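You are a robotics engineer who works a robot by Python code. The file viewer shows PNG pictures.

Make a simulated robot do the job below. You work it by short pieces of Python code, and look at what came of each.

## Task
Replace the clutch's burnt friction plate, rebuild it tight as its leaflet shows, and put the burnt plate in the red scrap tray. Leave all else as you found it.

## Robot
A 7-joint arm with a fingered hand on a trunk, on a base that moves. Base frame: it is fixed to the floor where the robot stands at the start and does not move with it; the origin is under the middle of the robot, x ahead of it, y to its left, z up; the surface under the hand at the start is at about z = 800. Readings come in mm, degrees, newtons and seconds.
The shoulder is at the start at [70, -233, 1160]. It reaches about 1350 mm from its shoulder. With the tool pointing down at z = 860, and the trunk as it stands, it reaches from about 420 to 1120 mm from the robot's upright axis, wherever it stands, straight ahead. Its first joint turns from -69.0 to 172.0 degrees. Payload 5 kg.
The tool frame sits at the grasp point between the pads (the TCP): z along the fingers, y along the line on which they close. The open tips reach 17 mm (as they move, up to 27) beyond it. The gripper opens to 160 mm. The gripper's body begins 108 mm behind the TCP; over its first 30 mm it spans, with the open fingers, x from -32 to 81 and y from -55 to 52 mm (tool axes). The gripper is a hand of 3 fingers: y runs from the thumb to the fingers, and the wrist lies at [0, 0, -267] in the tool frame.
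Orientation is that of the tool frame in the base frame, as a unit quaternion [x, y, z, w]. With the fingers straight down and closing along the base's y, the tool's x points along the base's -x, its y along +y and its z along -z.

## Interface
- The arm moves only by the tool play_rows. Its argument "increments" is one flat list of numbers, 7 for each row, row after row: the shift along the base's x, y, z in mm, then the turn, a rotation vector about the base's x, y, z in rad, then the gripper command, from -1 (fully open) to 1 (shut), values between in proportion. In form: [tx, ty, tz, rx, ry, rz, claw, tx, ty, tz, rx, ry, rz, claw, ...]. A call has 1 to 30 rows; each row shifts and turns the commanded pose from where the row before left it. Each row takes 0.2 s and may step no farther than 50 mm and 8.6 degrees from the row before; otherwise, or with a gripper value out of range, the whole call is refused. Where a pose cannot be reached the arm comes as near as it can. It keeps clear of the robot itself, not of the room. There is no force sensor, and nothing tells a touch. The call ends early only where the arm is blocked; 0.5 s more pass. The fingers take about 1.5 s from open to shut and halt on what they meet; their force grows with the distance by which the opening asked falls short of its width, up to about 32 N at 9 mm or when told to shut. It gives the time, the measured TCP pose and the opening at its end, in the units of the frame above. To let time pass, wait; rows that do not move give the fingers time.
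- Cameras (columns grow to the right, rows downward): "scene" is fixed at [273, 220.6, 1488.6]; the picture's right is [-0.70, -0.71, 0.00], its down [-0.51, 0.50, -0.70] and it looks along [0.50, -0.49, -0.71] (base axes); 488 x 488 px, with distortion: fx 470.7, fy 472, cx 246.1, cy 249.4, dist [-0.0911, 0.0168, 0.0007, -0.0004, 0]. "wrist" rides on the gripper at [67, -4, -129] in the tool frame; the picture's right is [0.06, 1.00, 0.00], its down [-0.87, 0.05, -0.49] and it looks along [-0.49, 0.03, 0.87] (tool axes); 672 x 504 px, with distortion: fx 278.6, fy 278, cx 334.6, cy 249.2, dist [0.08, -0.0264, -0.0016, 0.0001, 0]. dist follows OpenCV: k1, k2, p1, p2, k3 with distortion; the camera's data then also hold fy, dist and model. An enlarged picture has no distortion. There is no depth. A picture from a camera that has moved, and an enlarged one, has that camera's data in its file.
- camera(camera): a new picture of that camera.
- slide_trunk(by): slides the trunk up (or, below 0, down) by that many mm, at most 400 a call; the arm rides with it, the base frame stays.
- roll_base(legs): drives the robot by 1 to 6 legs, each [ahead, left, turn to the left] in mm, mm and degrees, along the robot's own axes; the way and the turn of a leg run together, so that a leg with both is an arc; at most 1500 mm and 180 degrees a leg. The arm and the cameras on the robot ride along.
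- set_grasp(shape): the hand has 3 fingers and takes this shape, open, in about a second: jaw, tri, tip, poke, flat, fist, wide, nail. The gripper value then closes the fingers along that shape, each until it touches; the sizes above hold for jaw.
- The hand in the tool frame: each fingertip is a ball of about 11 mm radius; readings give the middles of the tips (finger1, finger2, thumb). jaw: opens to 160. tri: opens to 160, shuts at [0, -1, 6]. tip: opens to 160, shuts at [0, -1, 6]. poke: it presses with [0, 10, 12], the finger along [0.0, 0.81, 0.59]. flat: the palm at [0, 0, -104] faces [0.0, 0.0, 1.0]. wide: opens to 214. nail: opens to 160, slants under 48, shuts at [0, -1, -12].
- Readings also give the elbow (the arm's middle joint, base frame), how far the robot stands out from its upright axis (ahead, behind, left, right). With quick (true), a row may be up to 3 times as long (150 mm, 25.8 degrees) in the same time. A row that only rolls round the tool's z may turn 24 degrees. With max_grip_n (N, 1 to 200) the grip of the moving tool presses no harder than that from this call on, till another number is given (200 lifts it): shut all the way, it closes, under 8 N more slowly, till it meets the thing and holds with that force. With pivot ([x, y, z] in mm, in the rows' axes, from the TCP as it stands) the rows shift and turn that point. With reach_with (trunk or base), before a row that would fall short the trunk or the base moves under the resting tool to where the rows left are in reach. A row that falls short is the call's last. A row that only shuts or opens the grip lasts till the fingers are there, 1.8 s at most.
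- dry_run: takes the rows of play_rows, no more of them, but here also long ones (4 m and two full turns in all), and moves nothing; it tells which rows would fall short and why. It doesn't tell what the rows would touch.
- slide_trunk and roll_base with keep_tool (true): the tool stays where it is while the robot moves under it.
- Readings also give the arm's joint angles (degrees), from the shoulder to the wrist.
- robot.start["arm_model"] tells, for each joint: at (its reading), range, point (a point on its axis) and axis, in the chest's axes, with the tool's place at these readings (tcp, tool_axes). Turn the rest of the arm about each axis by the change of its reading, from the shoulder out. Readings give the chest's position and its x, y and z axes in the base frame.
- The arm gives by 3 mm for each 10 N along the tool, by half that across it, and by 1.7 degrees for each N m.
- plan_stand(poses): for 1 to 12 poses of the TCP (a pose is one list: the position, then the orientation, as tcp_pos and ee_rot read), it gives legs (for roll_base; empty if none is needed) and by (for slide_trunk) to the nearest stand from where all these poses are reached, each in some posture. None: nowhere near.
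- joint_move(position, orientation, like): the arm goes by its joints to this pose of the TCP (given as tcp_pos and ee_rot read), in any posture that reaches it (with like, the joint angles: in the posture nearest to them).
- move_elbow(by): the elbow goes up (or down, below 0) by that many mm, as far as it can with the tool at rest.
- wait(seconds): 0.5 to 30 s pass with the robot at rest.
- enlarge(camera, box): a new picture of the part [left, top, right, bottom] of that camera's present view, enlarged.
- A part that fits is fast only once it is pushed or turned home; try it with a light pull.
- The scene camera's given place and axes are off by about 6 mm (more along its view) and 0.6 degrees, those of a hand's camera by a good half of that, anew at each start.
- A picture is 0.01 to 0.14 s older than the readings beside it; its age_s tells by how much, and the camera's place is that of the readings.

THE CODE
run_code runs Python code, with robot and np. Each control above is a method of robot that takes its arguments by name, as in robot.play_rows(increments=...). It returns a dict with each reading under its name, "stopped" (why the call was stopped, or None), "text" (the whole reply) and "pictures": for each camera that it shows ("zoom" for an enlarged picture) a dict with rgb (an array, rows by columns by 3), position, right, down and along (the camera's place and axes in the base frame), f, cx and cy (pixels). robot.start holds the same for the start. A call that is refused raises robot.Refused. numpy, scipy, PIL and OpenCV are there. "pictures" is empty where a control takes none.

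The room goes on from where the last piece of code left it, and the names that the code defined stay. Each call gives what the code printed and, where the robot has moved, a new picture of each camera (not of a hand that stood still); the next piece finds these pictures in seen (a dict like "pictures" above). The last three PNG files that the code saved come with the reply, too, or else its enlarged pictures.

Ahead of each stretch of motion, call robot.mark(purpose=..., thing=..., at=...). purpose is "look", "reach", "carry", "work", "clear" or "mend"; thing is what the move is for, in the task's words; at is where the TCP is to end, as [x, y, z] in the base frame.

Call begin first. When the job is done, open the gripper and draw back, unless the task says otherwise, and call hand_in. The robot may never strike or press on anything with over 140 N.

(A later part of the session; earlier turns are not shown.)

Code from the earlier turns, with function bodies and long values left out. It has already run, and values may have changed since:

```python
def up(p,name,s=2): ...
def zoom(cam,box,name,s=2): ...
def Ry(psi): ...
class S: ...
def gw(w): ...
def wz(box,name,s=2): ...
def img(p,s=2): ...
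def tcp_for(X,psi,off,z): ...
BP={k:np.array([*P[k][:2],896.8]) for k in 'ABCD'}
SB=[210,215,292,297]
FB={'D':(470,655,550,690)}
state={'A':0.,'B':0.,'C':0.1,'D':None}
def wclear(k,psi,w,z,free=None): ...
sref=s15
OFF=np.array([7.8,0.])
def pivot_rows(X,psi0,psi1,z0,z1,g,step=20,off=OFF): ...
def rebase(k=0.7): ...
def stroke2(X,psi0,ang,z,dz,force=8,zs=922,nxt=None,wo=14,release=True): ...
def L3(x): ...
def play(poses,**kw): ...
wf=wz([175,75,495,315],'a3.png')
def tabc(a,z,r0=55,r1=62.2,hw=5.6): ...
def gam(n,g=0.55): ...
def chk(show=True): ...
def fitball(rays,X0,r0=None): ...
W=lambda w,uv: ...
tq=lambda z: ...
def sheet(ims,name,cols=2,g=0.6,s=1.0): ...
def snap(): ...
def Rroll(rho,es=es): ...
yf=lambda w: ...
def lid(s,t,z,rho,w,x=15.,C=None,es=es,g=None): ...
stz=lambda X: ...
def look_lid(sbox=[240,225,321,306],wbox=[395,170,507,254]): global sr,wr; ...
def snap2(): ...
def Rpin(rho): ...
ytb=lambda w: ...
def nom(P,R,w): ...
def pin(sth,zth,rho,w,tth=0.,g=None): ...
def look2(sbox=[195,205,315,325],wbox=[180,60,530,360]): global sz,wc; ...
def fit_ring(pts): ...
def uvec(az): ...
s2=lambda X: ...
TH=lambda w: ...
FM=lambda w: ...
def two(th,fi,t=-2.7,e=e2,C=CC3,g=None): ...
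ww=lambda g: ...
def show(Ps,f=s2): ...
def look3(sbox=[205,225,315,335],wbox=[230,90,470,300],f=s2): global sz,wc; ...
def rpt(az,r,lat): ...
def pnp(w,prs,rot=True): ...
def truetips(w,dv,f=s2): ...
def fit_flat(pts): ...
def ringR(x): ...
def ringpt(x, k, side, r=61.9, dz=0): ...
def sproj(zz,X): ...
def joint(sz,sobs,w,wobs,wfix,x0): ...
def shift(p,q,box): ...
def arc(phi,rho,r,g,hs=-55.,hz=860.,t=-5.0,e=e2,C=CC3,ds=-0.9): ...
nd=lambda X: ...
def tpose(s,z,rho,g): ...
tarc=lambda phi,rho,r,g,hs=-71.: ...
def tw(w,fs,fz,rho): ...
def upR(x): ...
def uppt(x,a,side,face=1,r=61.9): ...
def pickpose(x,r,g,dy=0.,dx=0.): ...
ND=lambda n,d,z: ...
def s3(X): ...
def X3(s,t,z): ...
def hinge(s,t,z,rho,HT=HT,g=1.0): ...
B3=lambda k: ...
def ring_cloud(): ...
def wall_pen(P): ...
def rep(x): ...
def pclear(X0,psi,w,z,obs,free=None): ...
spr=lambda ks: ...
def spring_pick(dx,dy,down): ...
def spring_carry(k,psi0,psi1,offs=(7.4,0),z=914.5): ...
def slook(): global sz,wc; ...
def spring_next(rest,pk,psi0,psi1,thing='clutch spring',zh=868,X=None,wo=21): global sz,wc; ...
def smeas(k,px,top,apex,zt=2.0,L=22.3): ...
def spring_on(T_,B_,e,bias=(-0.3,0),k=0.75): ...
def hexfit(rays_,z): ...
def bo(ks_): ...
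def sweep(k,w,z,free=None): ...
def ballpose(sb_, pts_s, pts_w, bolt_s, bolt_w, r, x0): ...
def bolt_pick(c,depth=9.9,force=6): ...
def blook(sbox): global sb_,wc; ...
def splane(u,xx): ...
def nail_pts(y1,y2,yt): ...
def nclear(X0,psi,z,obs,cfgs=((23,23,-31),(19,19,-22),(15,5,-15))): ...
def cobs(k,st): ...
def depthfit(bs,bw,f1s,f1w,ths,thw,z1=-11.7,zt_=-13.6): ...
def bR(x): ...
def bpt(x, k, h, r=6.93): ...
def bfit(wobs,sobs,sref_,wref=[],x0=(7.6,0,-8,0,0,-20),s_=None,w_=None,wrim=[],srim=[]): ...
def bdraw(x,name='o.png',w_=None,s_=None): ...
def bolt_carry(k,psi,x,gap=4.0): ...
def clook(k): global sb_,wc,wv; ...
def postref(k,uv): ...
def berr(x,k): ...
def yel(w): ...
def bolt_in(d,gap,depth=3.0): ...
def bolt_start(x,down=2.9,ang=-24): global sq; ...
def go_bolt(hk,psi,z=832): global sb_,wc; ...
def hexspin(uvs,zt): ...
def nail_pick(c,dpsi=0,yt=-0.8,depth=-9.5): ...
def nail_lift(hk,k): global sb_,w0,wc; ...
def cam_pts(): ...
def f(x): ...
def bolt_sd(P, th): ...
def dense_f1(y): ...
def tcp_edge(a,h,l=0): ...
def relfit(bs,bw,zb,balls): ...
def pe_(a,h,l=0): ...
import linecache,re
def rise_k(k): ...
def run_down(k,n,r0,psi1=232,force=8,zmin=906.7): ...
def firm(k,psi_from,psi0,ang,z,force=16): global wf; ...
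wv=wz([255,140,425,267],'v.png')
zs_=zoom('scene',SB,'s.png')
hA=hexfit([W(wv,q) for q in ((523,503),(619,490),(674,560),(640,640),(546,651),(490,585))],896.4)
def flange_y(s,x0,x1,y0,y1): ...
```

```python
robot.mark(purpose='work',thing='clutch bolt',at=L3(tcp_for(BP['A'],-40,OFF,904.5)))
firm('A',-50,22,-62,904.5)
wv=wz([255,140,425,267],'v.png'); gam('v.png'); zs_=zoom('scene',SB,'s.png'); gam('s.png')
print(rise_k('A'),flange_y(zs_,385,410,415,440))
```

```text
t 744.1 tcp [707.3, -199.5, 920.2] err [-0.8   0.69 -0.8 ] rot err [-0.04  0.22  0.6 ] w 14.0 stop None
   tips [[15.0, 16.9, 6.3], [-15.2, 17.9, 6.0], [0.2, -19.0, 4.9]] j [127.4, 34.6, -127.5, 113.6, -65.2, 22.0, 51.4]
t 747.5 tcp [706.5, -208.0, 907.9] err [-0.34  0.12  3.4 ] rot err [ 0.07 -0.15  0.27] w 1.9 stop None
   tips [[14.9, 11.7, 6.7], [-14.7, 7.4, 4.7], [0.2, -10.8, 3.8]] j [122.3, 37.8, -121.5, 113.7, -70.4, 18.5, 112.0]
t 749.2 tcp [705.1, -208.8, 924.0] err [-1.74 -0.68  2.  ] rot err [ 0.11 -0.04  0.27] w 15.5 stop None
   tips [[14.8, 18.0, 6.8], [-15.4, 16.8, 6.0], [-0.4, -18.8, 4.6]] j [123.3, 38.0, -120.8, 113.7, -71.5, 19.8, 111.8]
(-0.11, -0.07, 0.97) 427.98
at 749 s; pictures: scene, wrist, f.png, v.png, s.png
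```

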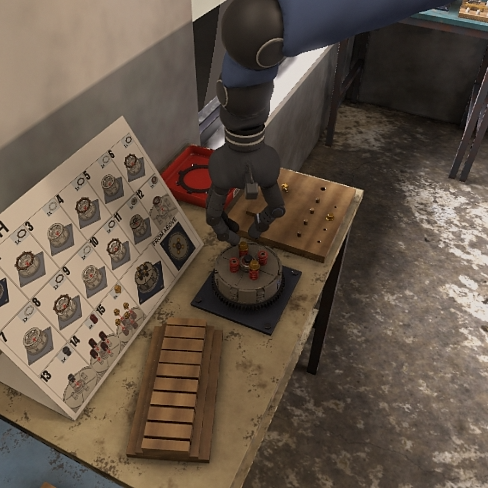

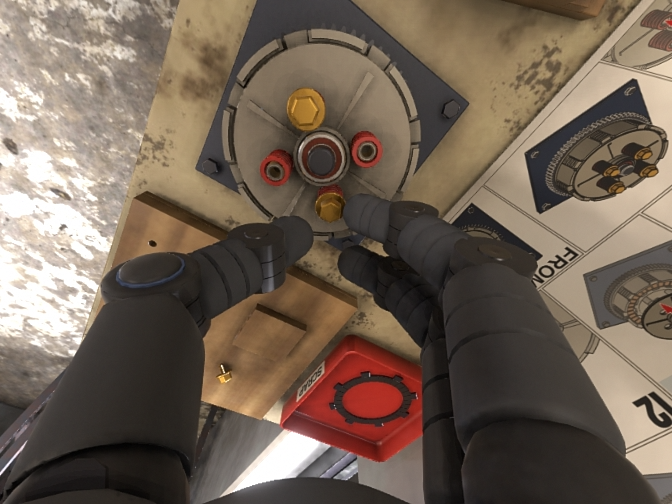

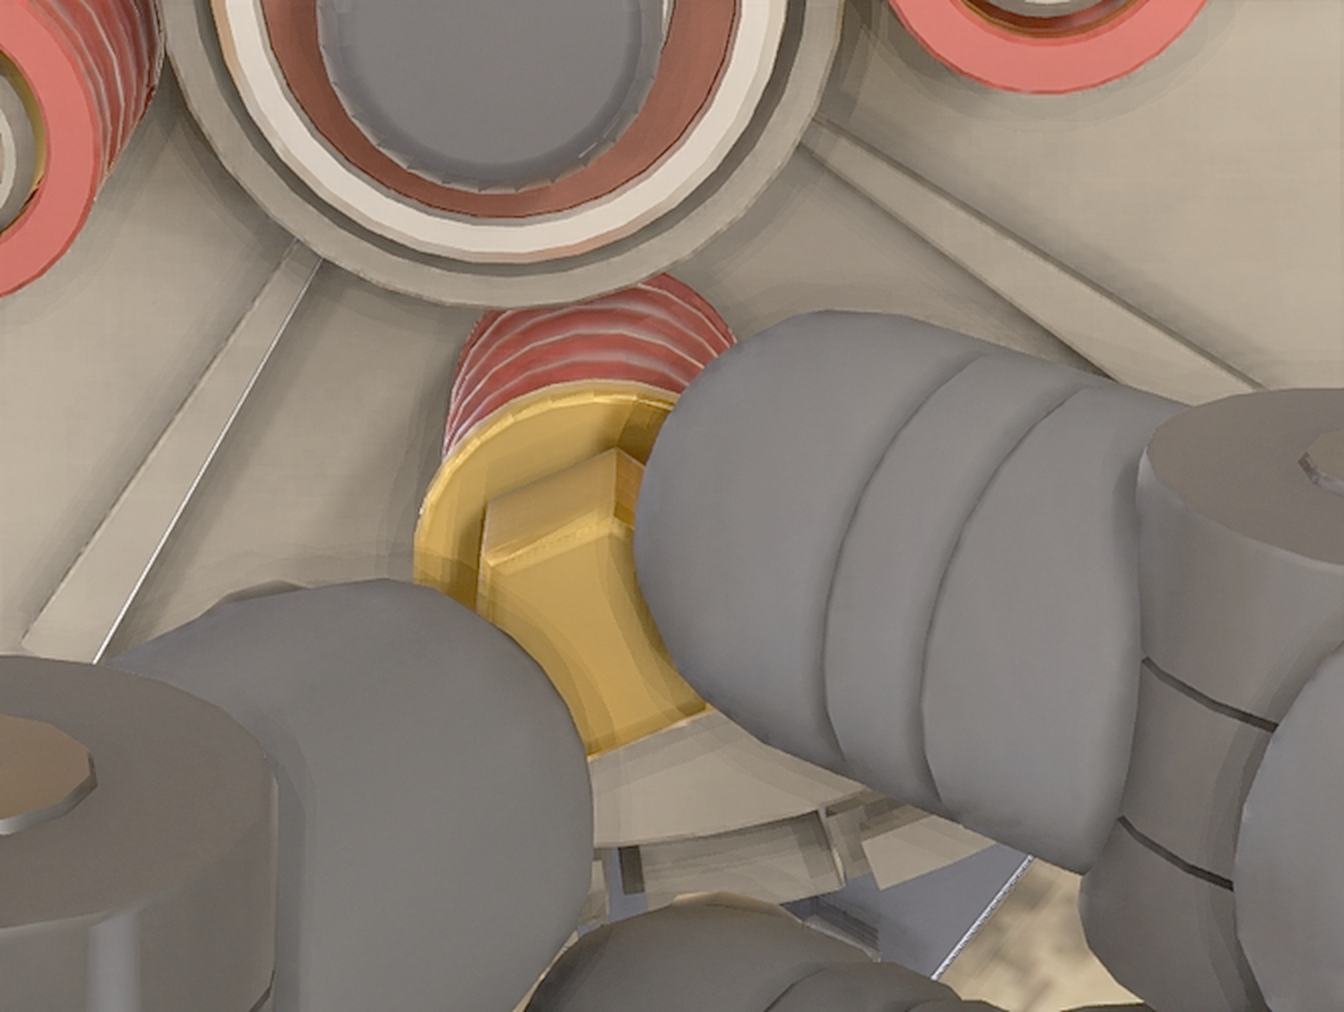

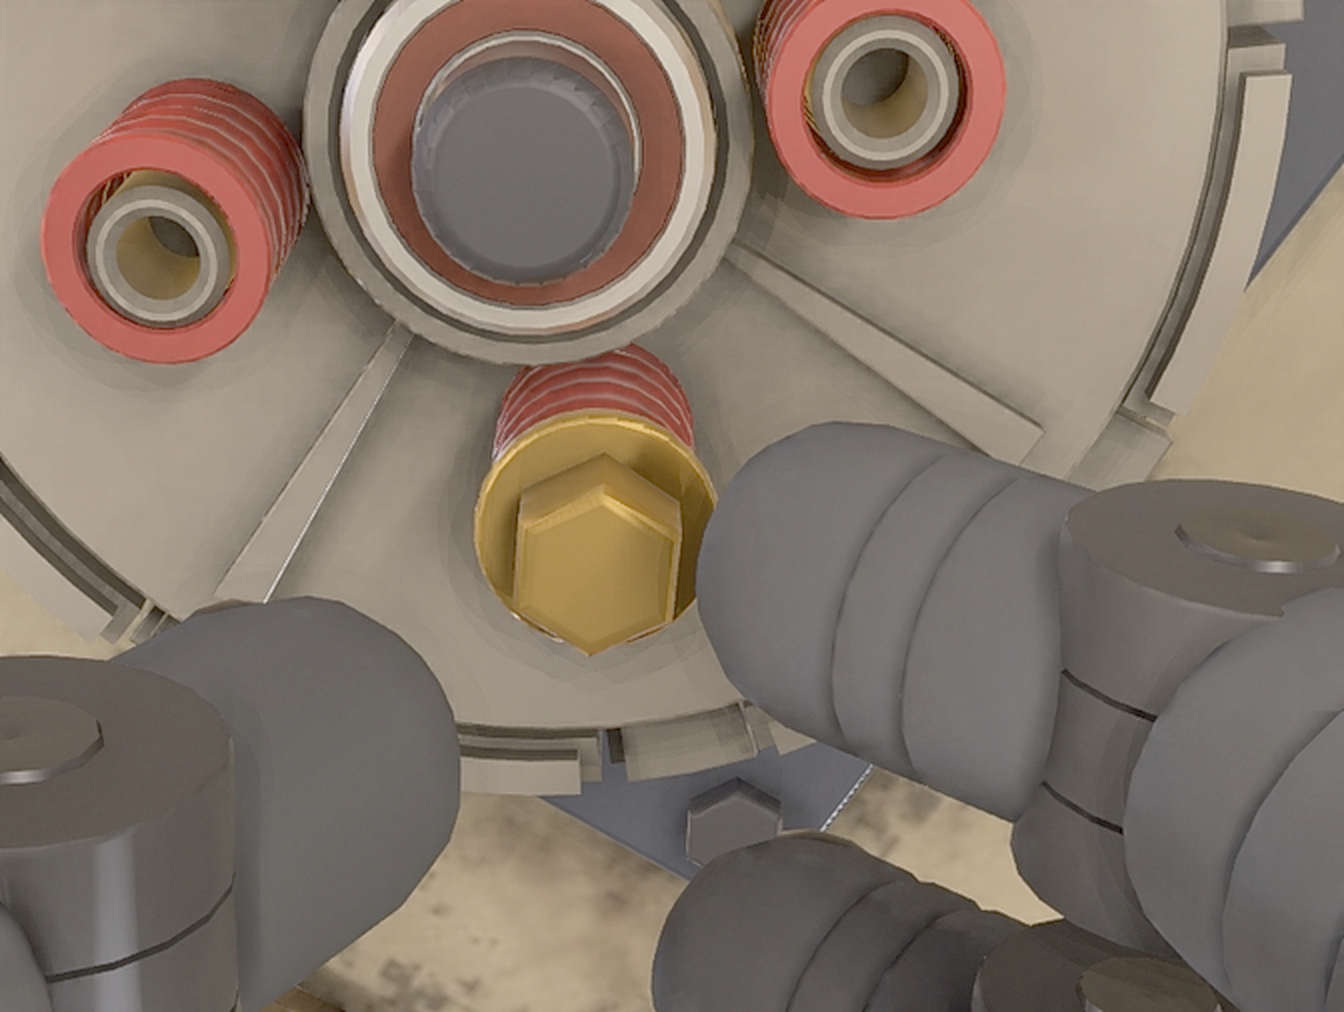

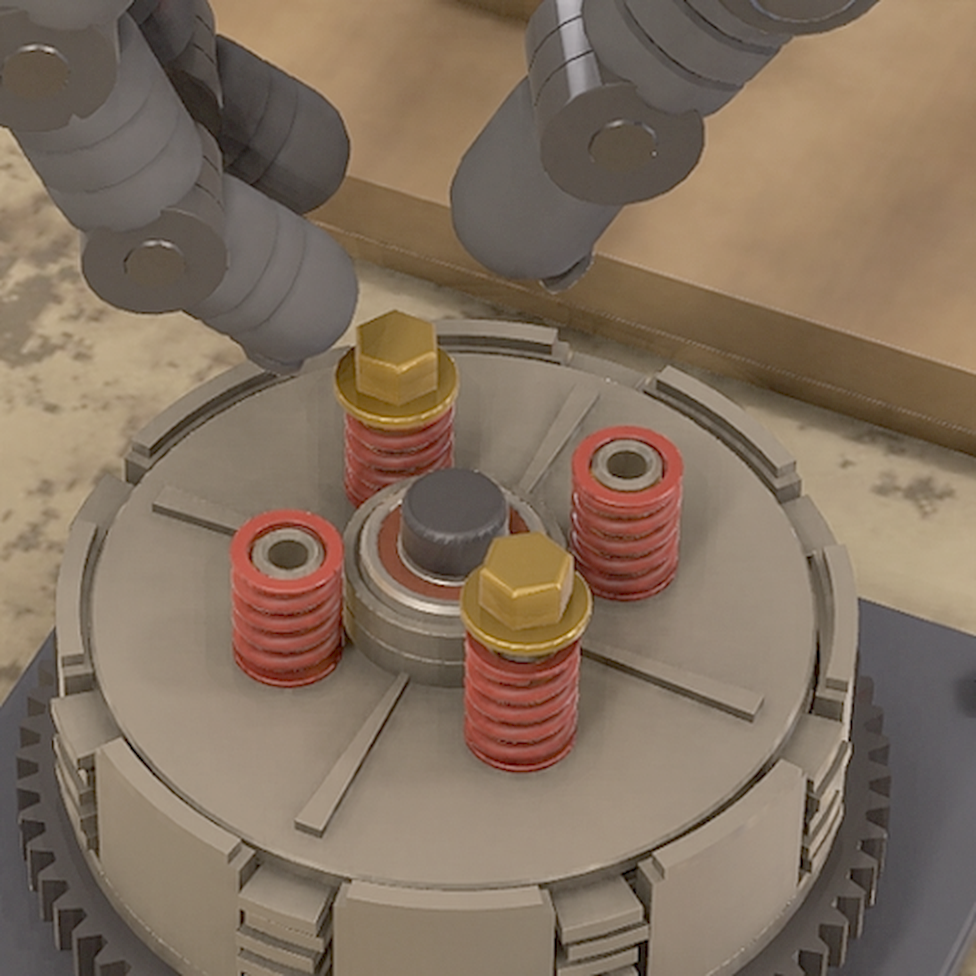

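```python
hA=hexfit([W(wv,q) for q in ((515,533),(602,490),(680,538),(673,622),(590,656),(511,611))],896.4); print(hA)
robot.mark(purpose='reach',thing='clutch bolt',at=L3(tcp_for(BP['D'],214,OFF,908.5)))
ang=254; n=12; wts=np.ones(n); wts[0]=wts[-1]=0.5; t=np.cumsum(wts)/wts.sum()
rows=[]
for ti in t:
    s=min(1,ti*1.3); s=s*s*(3-2*s); X=BP['A']+(BP['D']-BP['A'])*s
    rows.append((tcp_for(X,-40+ang*ti,OFF,923+3*np.sin(np.pi*ti)),Ry(-40+ang*ti),gw(14)))
play(rows,quick=True)
wv=wz([255,140,425,267],'v.png'); gam('v.png')
```

```text
(array([ 701.13, -204.73,  896.4 ]), np.float64(19.899451053984755), np.float64(6.806918774591499))
t 752.2 tcp [643.4, -184.7, 925.1] err [-1.72  0.89  2.1 ] rot err [ 0.25 -0.04  0.08] w 15.5 stop None
   tips [[14.8, 18.0, 6.8], [-15.4, 16.8, 6.0], [-0.4, -18.8, 4.6]] j [133.4, 33.7, -132.2, 122.9, -58.6, 21.4, -132.1]
at 752 s; pictures: scene, wrist, v.png
```

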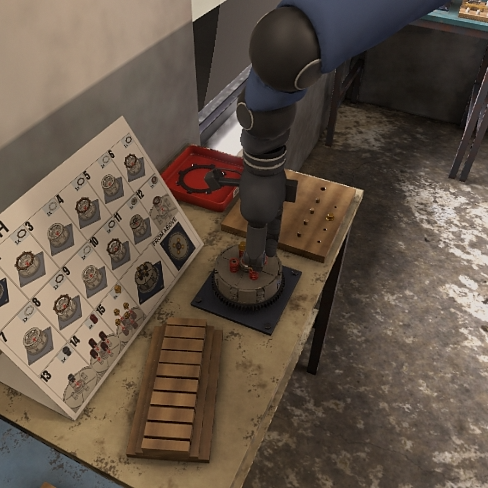

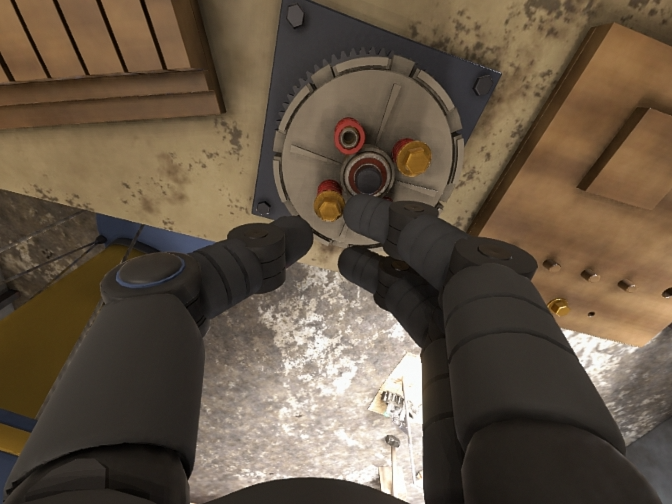

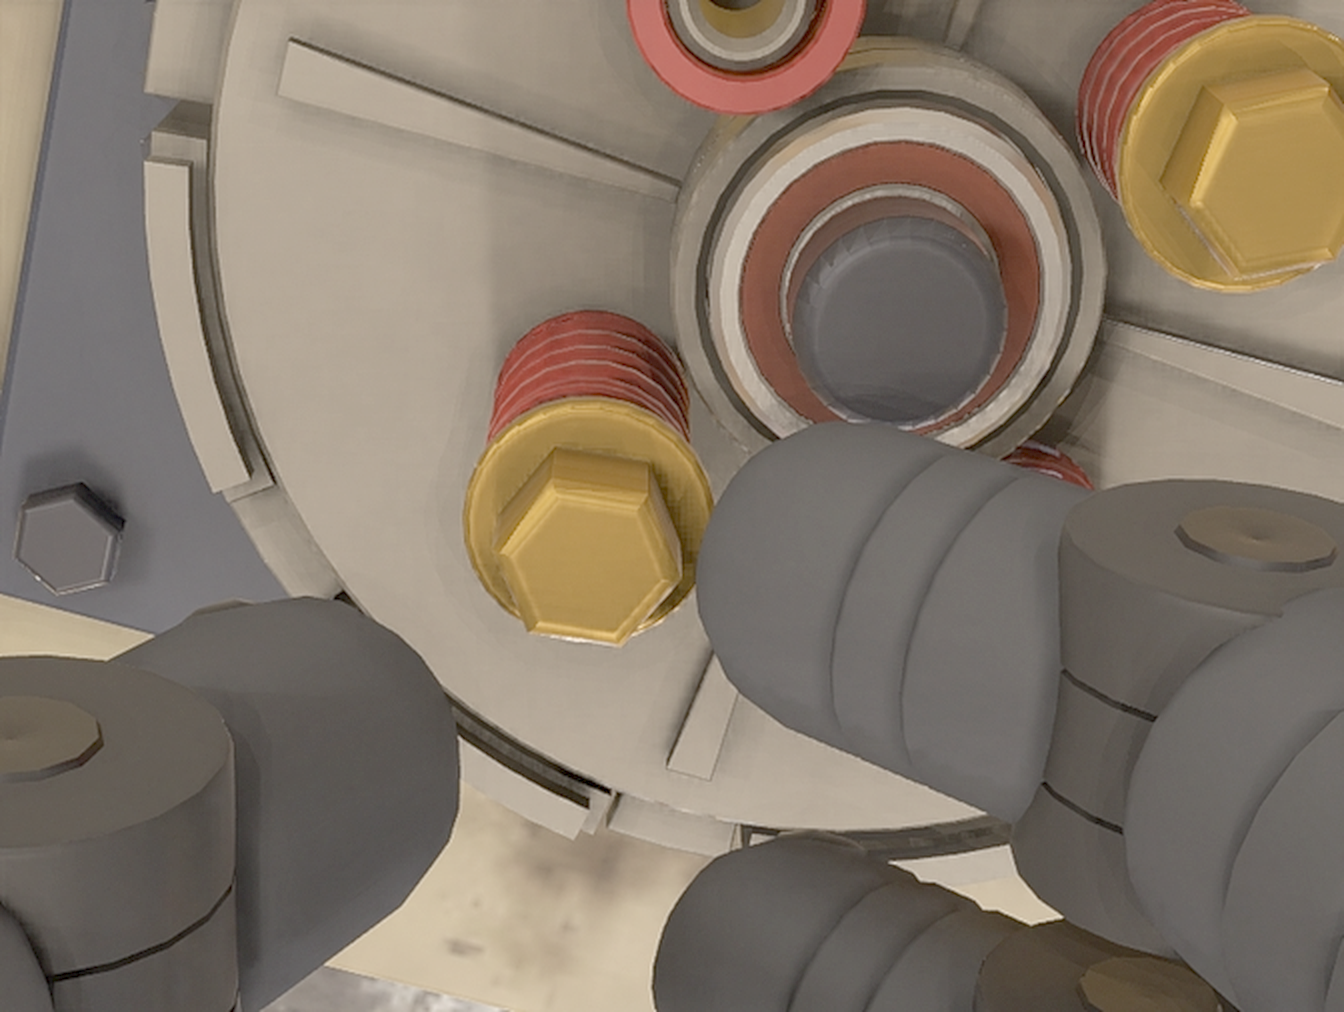

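```python
robot.mark(purpose='work',thing='clutch bolt',at=L3(tcp_for(BP['D'],-68,OFF,906.7)))
stroke2(BP['D'],214,-282,908.5,-1.0,force=8)
r1=rise_k('D'); print('RISE',r1)
if abs(4.94-r1[0]-0.78)<0.25:
    rD=run_down('D',3,r1[0])
wv=wz([255,140,425,267],'v.png'); gam('v.png'); zs_=zoom('scene',SB,'s.png'); gam('s.png')
```

```text
rebase [-1.   1.7  1.5] rows 24
t 757.8 tcp [652.8, -190.4, 920.1] err [-1.71 -1.94 -1.9 ] rot err [-0.16 -0.03  0.17] w 15.0 stop None
   tips [[15.2, 17.3, 5.9], [-15.3, 13.8, 4.9], [-0.1, -17.8, 4.3]] j [123.3, 38.8, -118.4, 120.9, -71.8, 18.3, 146.5]
RISE (4.18, 0.0, 0.96)
t 761.5 tcp [645.9, -188.7, 920.9] err [-0.89 -1.32 -1.1 ] rot err [0.11 0.31 0.46] w 16.0 stop None
   tips [[15.2, 17.3, 5.9], [-14.3, 17.9, 6.1], [0.1, -19.7, 3.5]] j [133.3, 33.7, -132.8, 122.6, -58.4, 21.4, -151.0]
rebase [-1.1 -1.4 -0.5] rows 24
t 767.1 tcp [653.9, -188.8, 921.4] err [-0.61 -0.34 -0.6 ] rot err [ 0.19 -0.13  0.27] w 13.2 stop None
   tips [[14.8, 17.7, 7.4], [-14.8, 15.2, 5.5], [0.3, -18.5, 4.6]] j [122.9, 39.1, -117.7, 120.9, -72.2, 18.0, 146.4]
RISE D (3.43, 0.0, 0.95) bearing 4.6 None
t 770.7 tcp [645.4, -187.9, 919.9] err [-1.39 -0.52 -2.1 ] rot err [0.   0.26 0.21] w 14.7 stop None
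   tips [[14.8, 17.7, 7.4], [-14.2, 16.6, 6.7], [-0.3, -18.9, 4.2]] j [132.9, 33.9, -132.1, 122.4, -59.1, 21.4, -150.9]
rebase [-0.6 -0.6 -1.3] rows 24
t 776.2 tcp [653.6, -188.6, 921.3] err [-0.91 -0.14 -0.7 ] rot err [-0.16 -0.03  0.27] w 12.2 stop None
   tips [[15.1, 17.0, 7.3], [-15.2, 15.8, 5.8], [-1.0, -18.1, 5.2]] j [124.0, 38.6, -119.3, 120.8, -71.0, 18.6, 146.4]
RISE D (2.58, 0.0, 0.96) bearing 4.9 None
t 779.7 tcp [647.6, -187.3, 921.0] err [ 0.81  0.08 -1.  ] rot err [0.   0.26 0.1 ] w 14.0 stop None
   tips [[15.1, 17.0, 7.3], [-15.2, 17.6, 6.1], [-1.2, -19.6, 4.8]] j [134.3, 32.8, -134.1, 122.4, -57.0, 22.0, -150.4]
rebase [ 1.4 -1.  -1.2] rows 24
t 785.4 tcp [653.3, -187.9, 923.7] err [-1.21  0.56  1.7 ] rot err [-0.06 -0.09  0.17] w 13.3 stop None
   tips [[14.0, 16.8, 5.8], [-15.2, 17.6, 6.1], [-1.2, -19.6, 4.8]] j [124.4, 38.4, -119.6, 121.0, -70.7, 18.7, 146.7]
RISE D (1.82, -0.07, 0.95) bearing 3.2 None
at 785 s; pictures: scene, wrist, v.png, s.png
```

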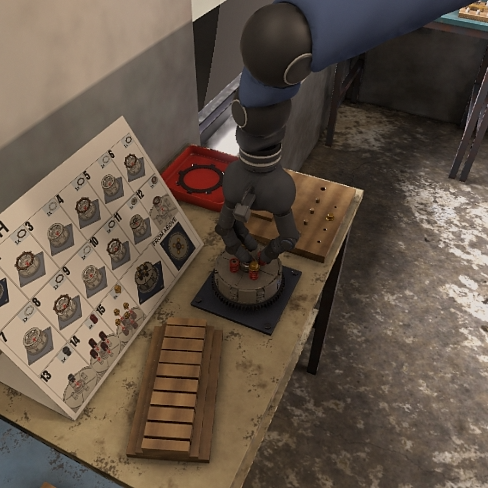

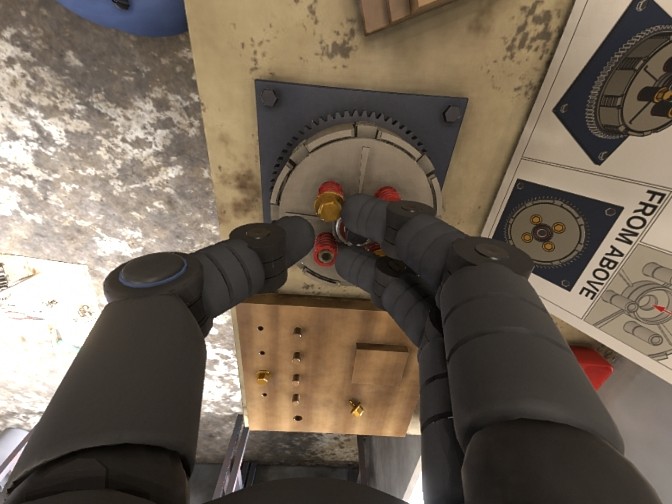

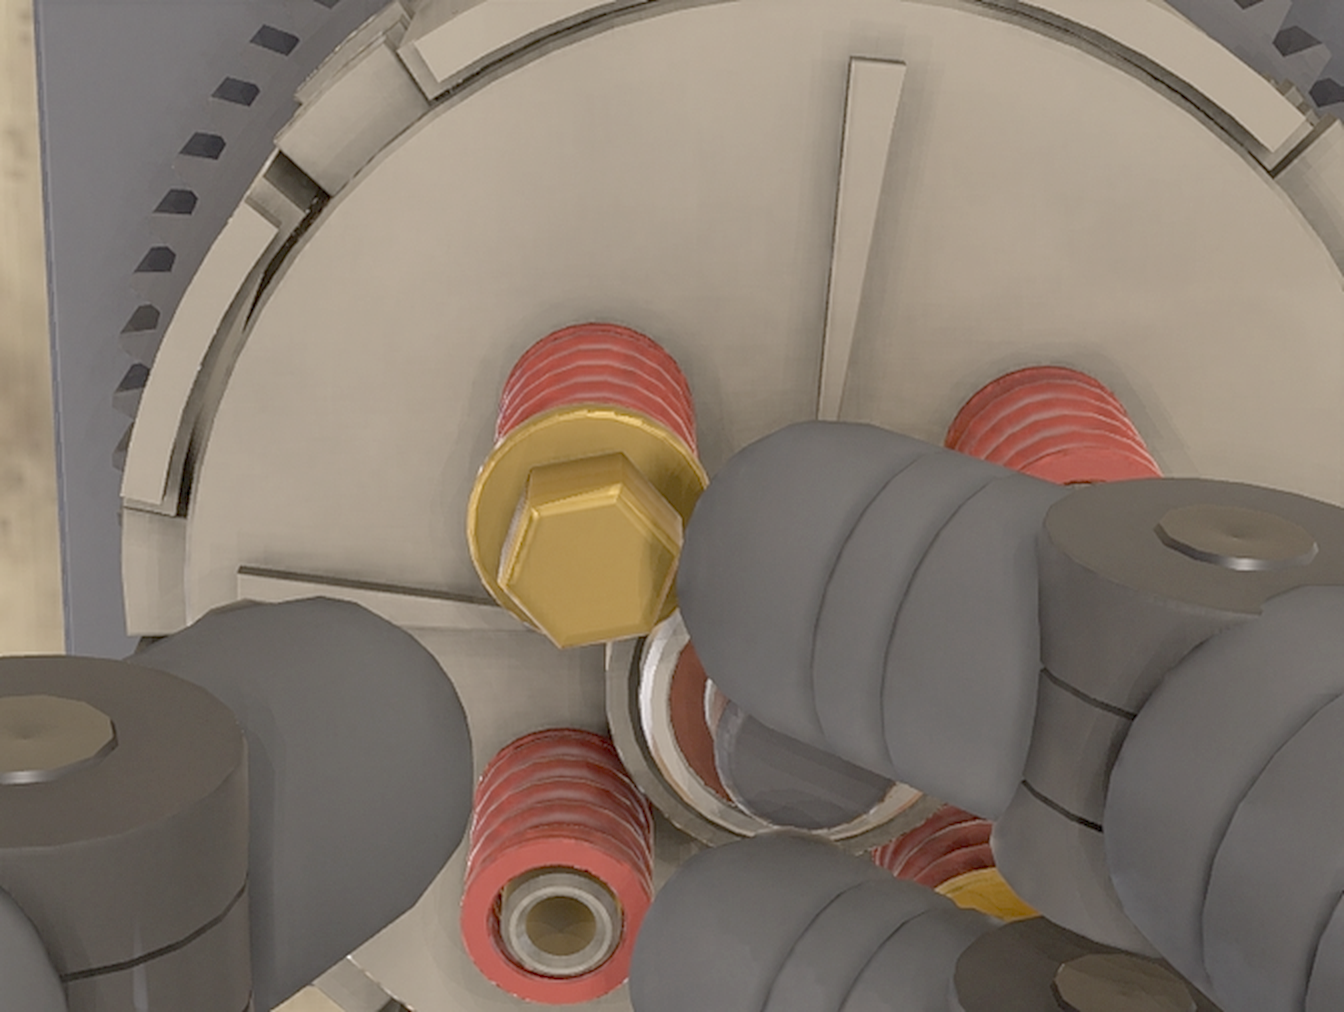

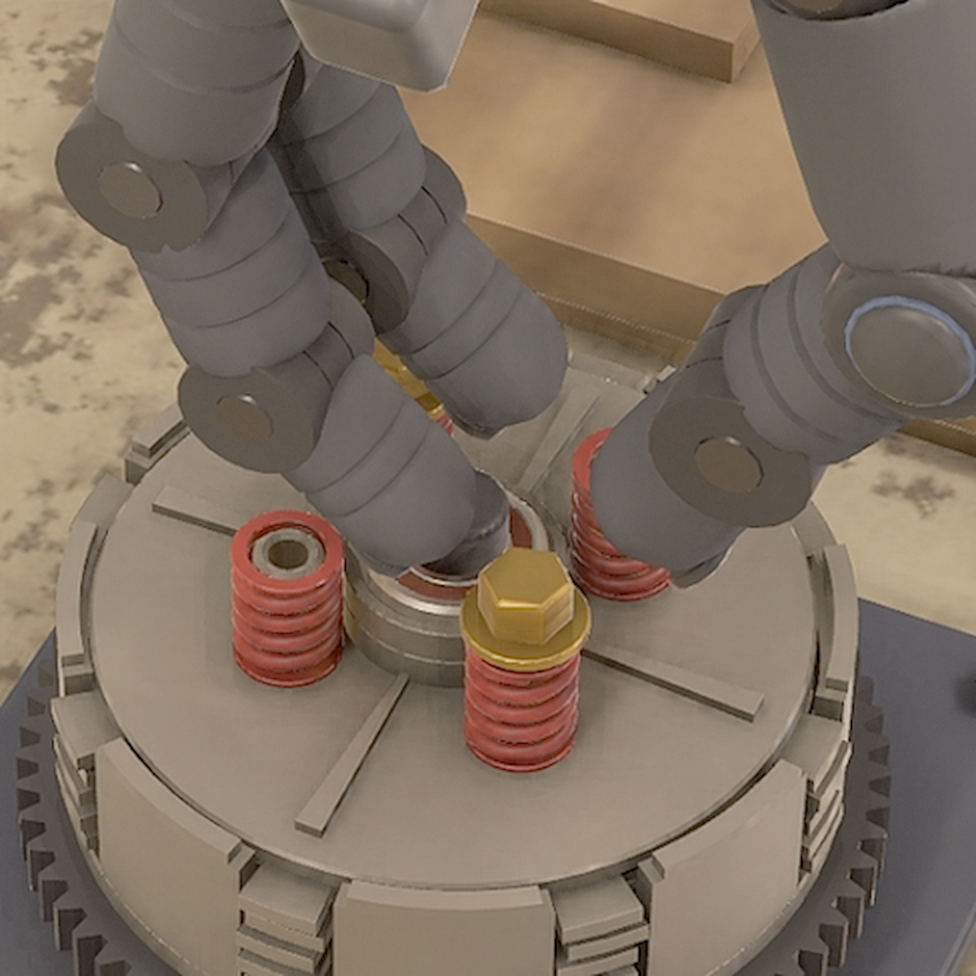

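```python
hD=hexfit([W(wv,q) for q in ((528,504),(622,485),(682,548),(650,635),(561,649),(498,587))],898.2); print(hD)
rD=run_down('D',2,1.82,psi1=240,force=10)
wv=wz([255,140,425,267],'v.png'); gam('v.png'); zs_=zoom('scene',SB,'s.png'); gam('s.png')
state.update(A=0,B=None,C=None,D=0)
print({a:wclear('D',a,2,904.5,free=3) for a in range(-75,245,10) if wclear('D',a,2,904.5,free=3)})
```

```text
(array([ 651.36, -181.44,  898.2 ]), np.float64(36.94810579466555), np.float64(6.891904585612214))
t 789.0 tcp [645.1, -187.3, 926.4] err [-2.59  0.69  4.4 ] rot err [0.08 0.31 0.16] w 14.0 stop None
   tips [[14.0, 16.8, 5.8], [-15.1, 18.3, 5.5], [-1.2, -19.6, 4.8]] j [135.1, 32.3, -135.1, 122.5, -56.1, 22.4, -158.2]
rebase [-0.  -0.   2.3] rows 25
t 794.7 tcp [654.1, -189.5, 921.6] err [-0.41 -1.04 -0.4 ] rot err [ 0.1  -0.06  0.27] w 13.6 stop None
   tips [[15.4, 17.9, 7.2], [-15.1, 15.5, 6.7], [-1.2, -19.6, 4.8]] j [121.7, 39.5, -116.1, 120.8, -73.6, 17.8, 146.2]
RISE D (0.86, 0.07, 0.96) bearing 8.0 None
t 798.4 tcp [646.3, -187.5, 921.2] err [-0.49 -0.12 -0.8 ] rot err [0.   0.26 0.57] w 13.5 stop None
   tips [[15.4, 17.9, 7.2], [-15.4, 16.7, 6.7], [-1.2, -19.6, 4.8]] j [131.4, 34.9, -129.6, 122.3, -61.5, 20.9, -151.5]
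rebase [0.  1.3 0.3] rows 24
t 804.6 tcp [652.5, -189.2, 923.6] err [-2.01 -0.74  1.6 ] rot err [ 0.41 -0.    0.43] w 13.7 stop None
   tips [[14.5, 17.1, 6.4], [-15.4, 16.7, 6.7], [-1.2, -19.6, 4.8]] j [122.2, 39.5, -116.7, 120.8, -72.9, 18.1, 146.0]
RISE D (0.0, 0.0, 0.97) bearing 9.0 None
{-75: {'f2': 0.3, 'f2n': 0.8}, -65: {'f2': 0.9}, -45: {'f2': 0.8, 'f2n': -2.1}, -35: {'f2': 0.8, 'f2n': -2.2}, -25: {'f2': 0.8, 'f2n': -2.2}, -15: {'f2': 0.8, 'f2n': 0.8}, -5: {'f2n': -0.2}, 5: {'f2': 0.7, 'f2n': -0.8}, 15: {'f2': 0.3, 'thn': -0.1}, 25: {'th': 0.9, 'thn': -1.3}, 35: {'thn': -1.3}, 45: {'thn': -1.4}, 55: {'thn': -1.0}, 65: {'thn': -0.4}, 75: {'thn': 0.4}, 195: {'f1n': -0.1}, 205: {'f1n': -0.8}, 215: {'f1n': -0.1}}
at 805 s; pictures: scene, wrist, v.png, s.png
```

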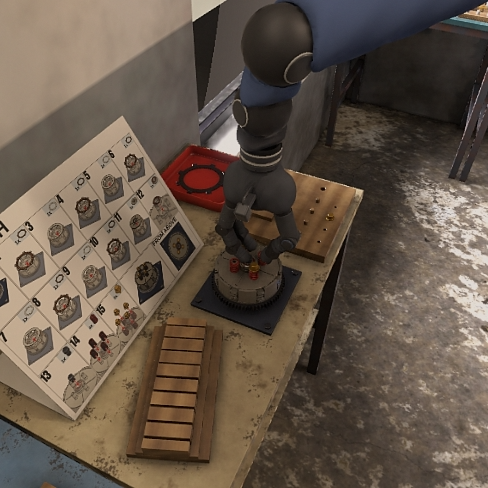

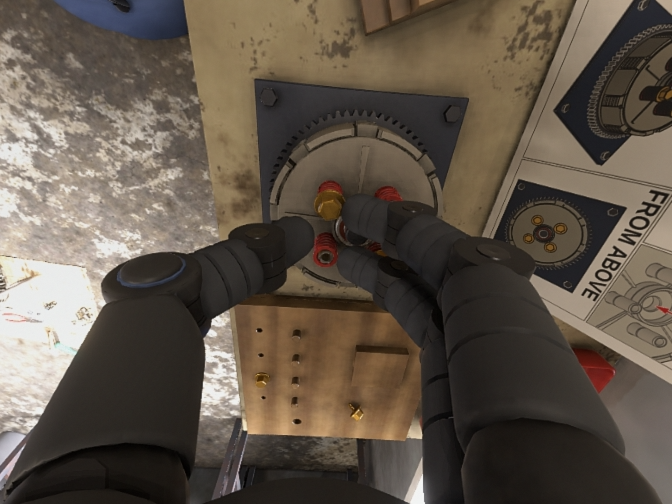

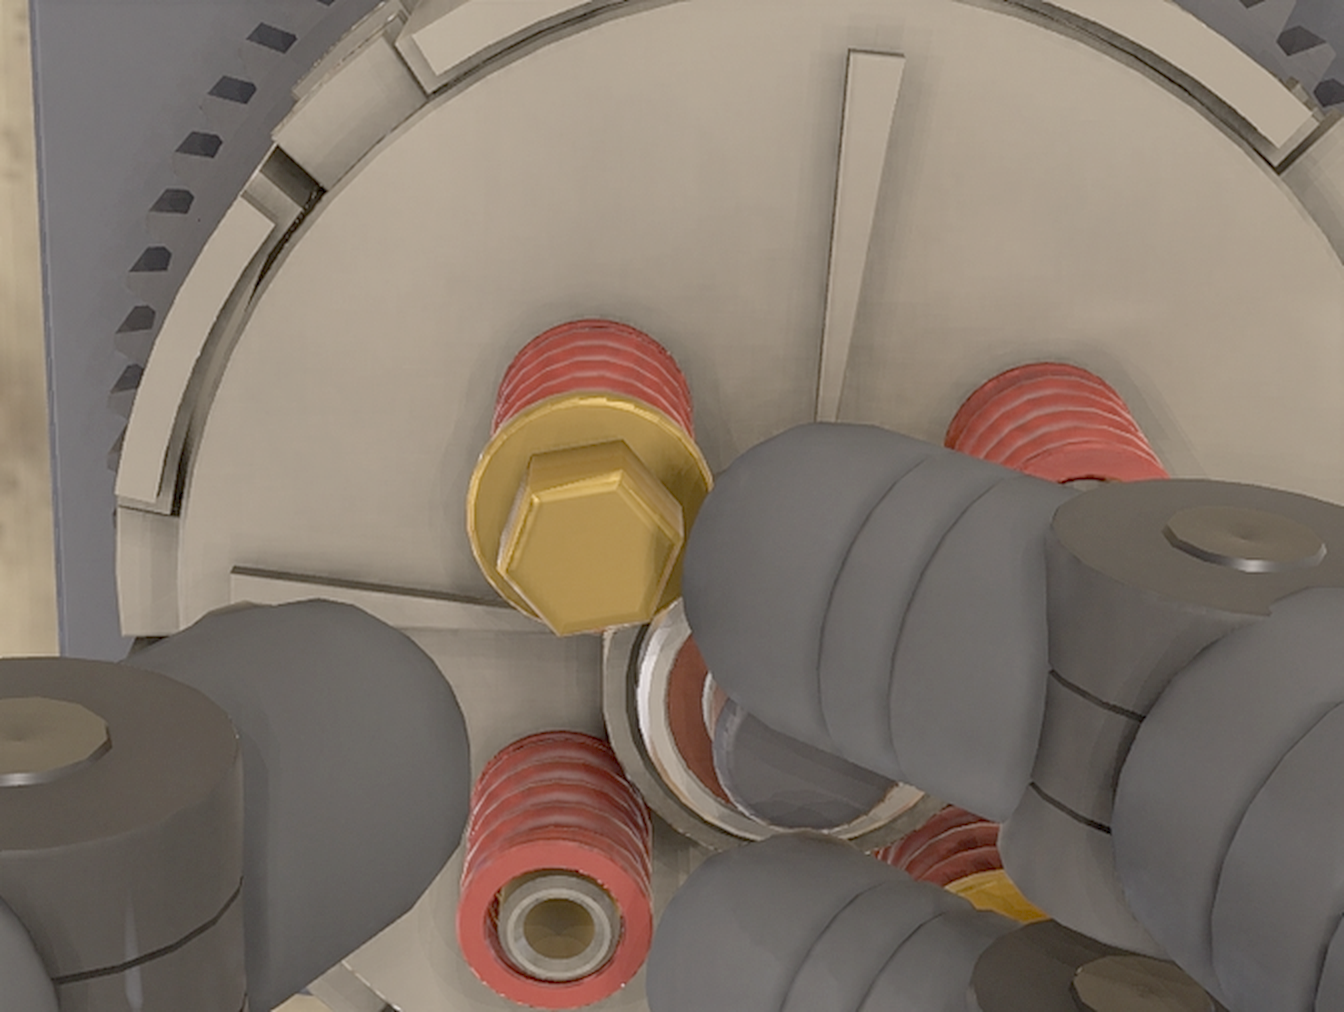

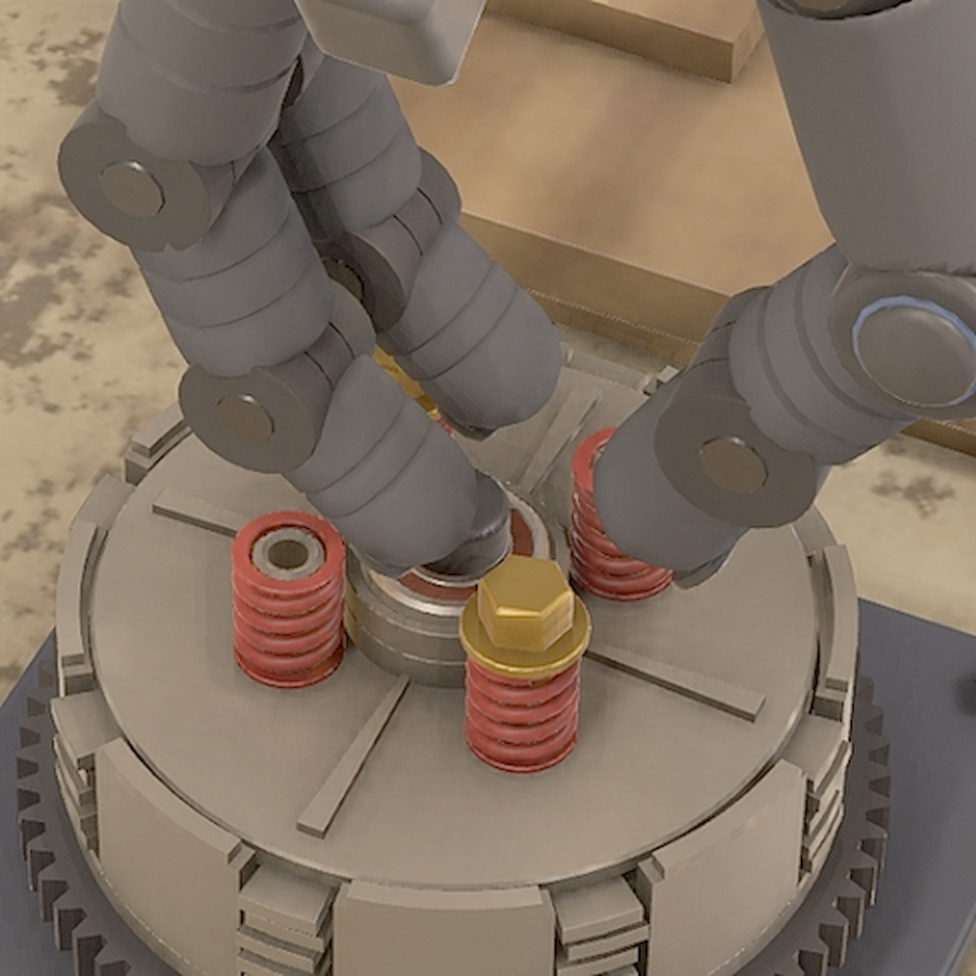

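```python
hD=hexfit([W(wv,q) for q in ((529,487),(622,468),(683,532),(650,620),(560,636),(496,571))],896.4); print(hD)
robot.mark(purpose='work',thing='clutch bolt',at=L3(tcp_for(BP['D'],80,OFF,904.5)))
firm('D',-68,188,-110,904.2)
wv=wz([255,140,425,267],'v.png'); gam('v.png'); zs_=zoom('scene',SB,'s.png'); gam('s.png')
```

```text
(array([ 650.8 , -181.77,  896.4 ]), np.float64(36.71617007614056), np.float64(6.921844459655069))
t 807.7 tcp [641.7, -185.3, 922.1] err [-2.17 -2.98  1.1 ] rot err [-0.02  0.23  0.49] w 13.3 stop None
   tips [[14.5, 17.1, 6.4], [-15.4, 16.7, 6.7], [-1.2, -19.6, 4.8]] j [129.9, 35.7, -127.1, 122.7, -63.5, 20.4, -107.1]
t 811.2 tcp [653.6, -171.3, 904.2] err [0.39 2.3  0.  ] rot err [ 0.47 -0.21  0.39] w 1.3 stop None
   tips [[15.0, 14.6, 7.2], [-14.7, 1.8, 2.9], [-0.1, -10.6, 3.5]] j [121.0, 37.8, -117.4, 120.9, -70.9, 16.6, 2.1]
t 812.9 tcp [652.2, -172.5, 921.9] err [-1.01  1.1  -0.1 ] rot err [ 0.07 -0.09  0.23] w 13.7 stop None
   tips [[15.1, 17.3, 6.4], [-15.1, 16.7, 5.8], [0.4, -18.2, 5.2]] j [122.2, 37.6, -116.8, 120.8, -72.3, 18.1, 2.0]
at 813 s; pictures: scene, wrist, f.png, v.png, s.png
```

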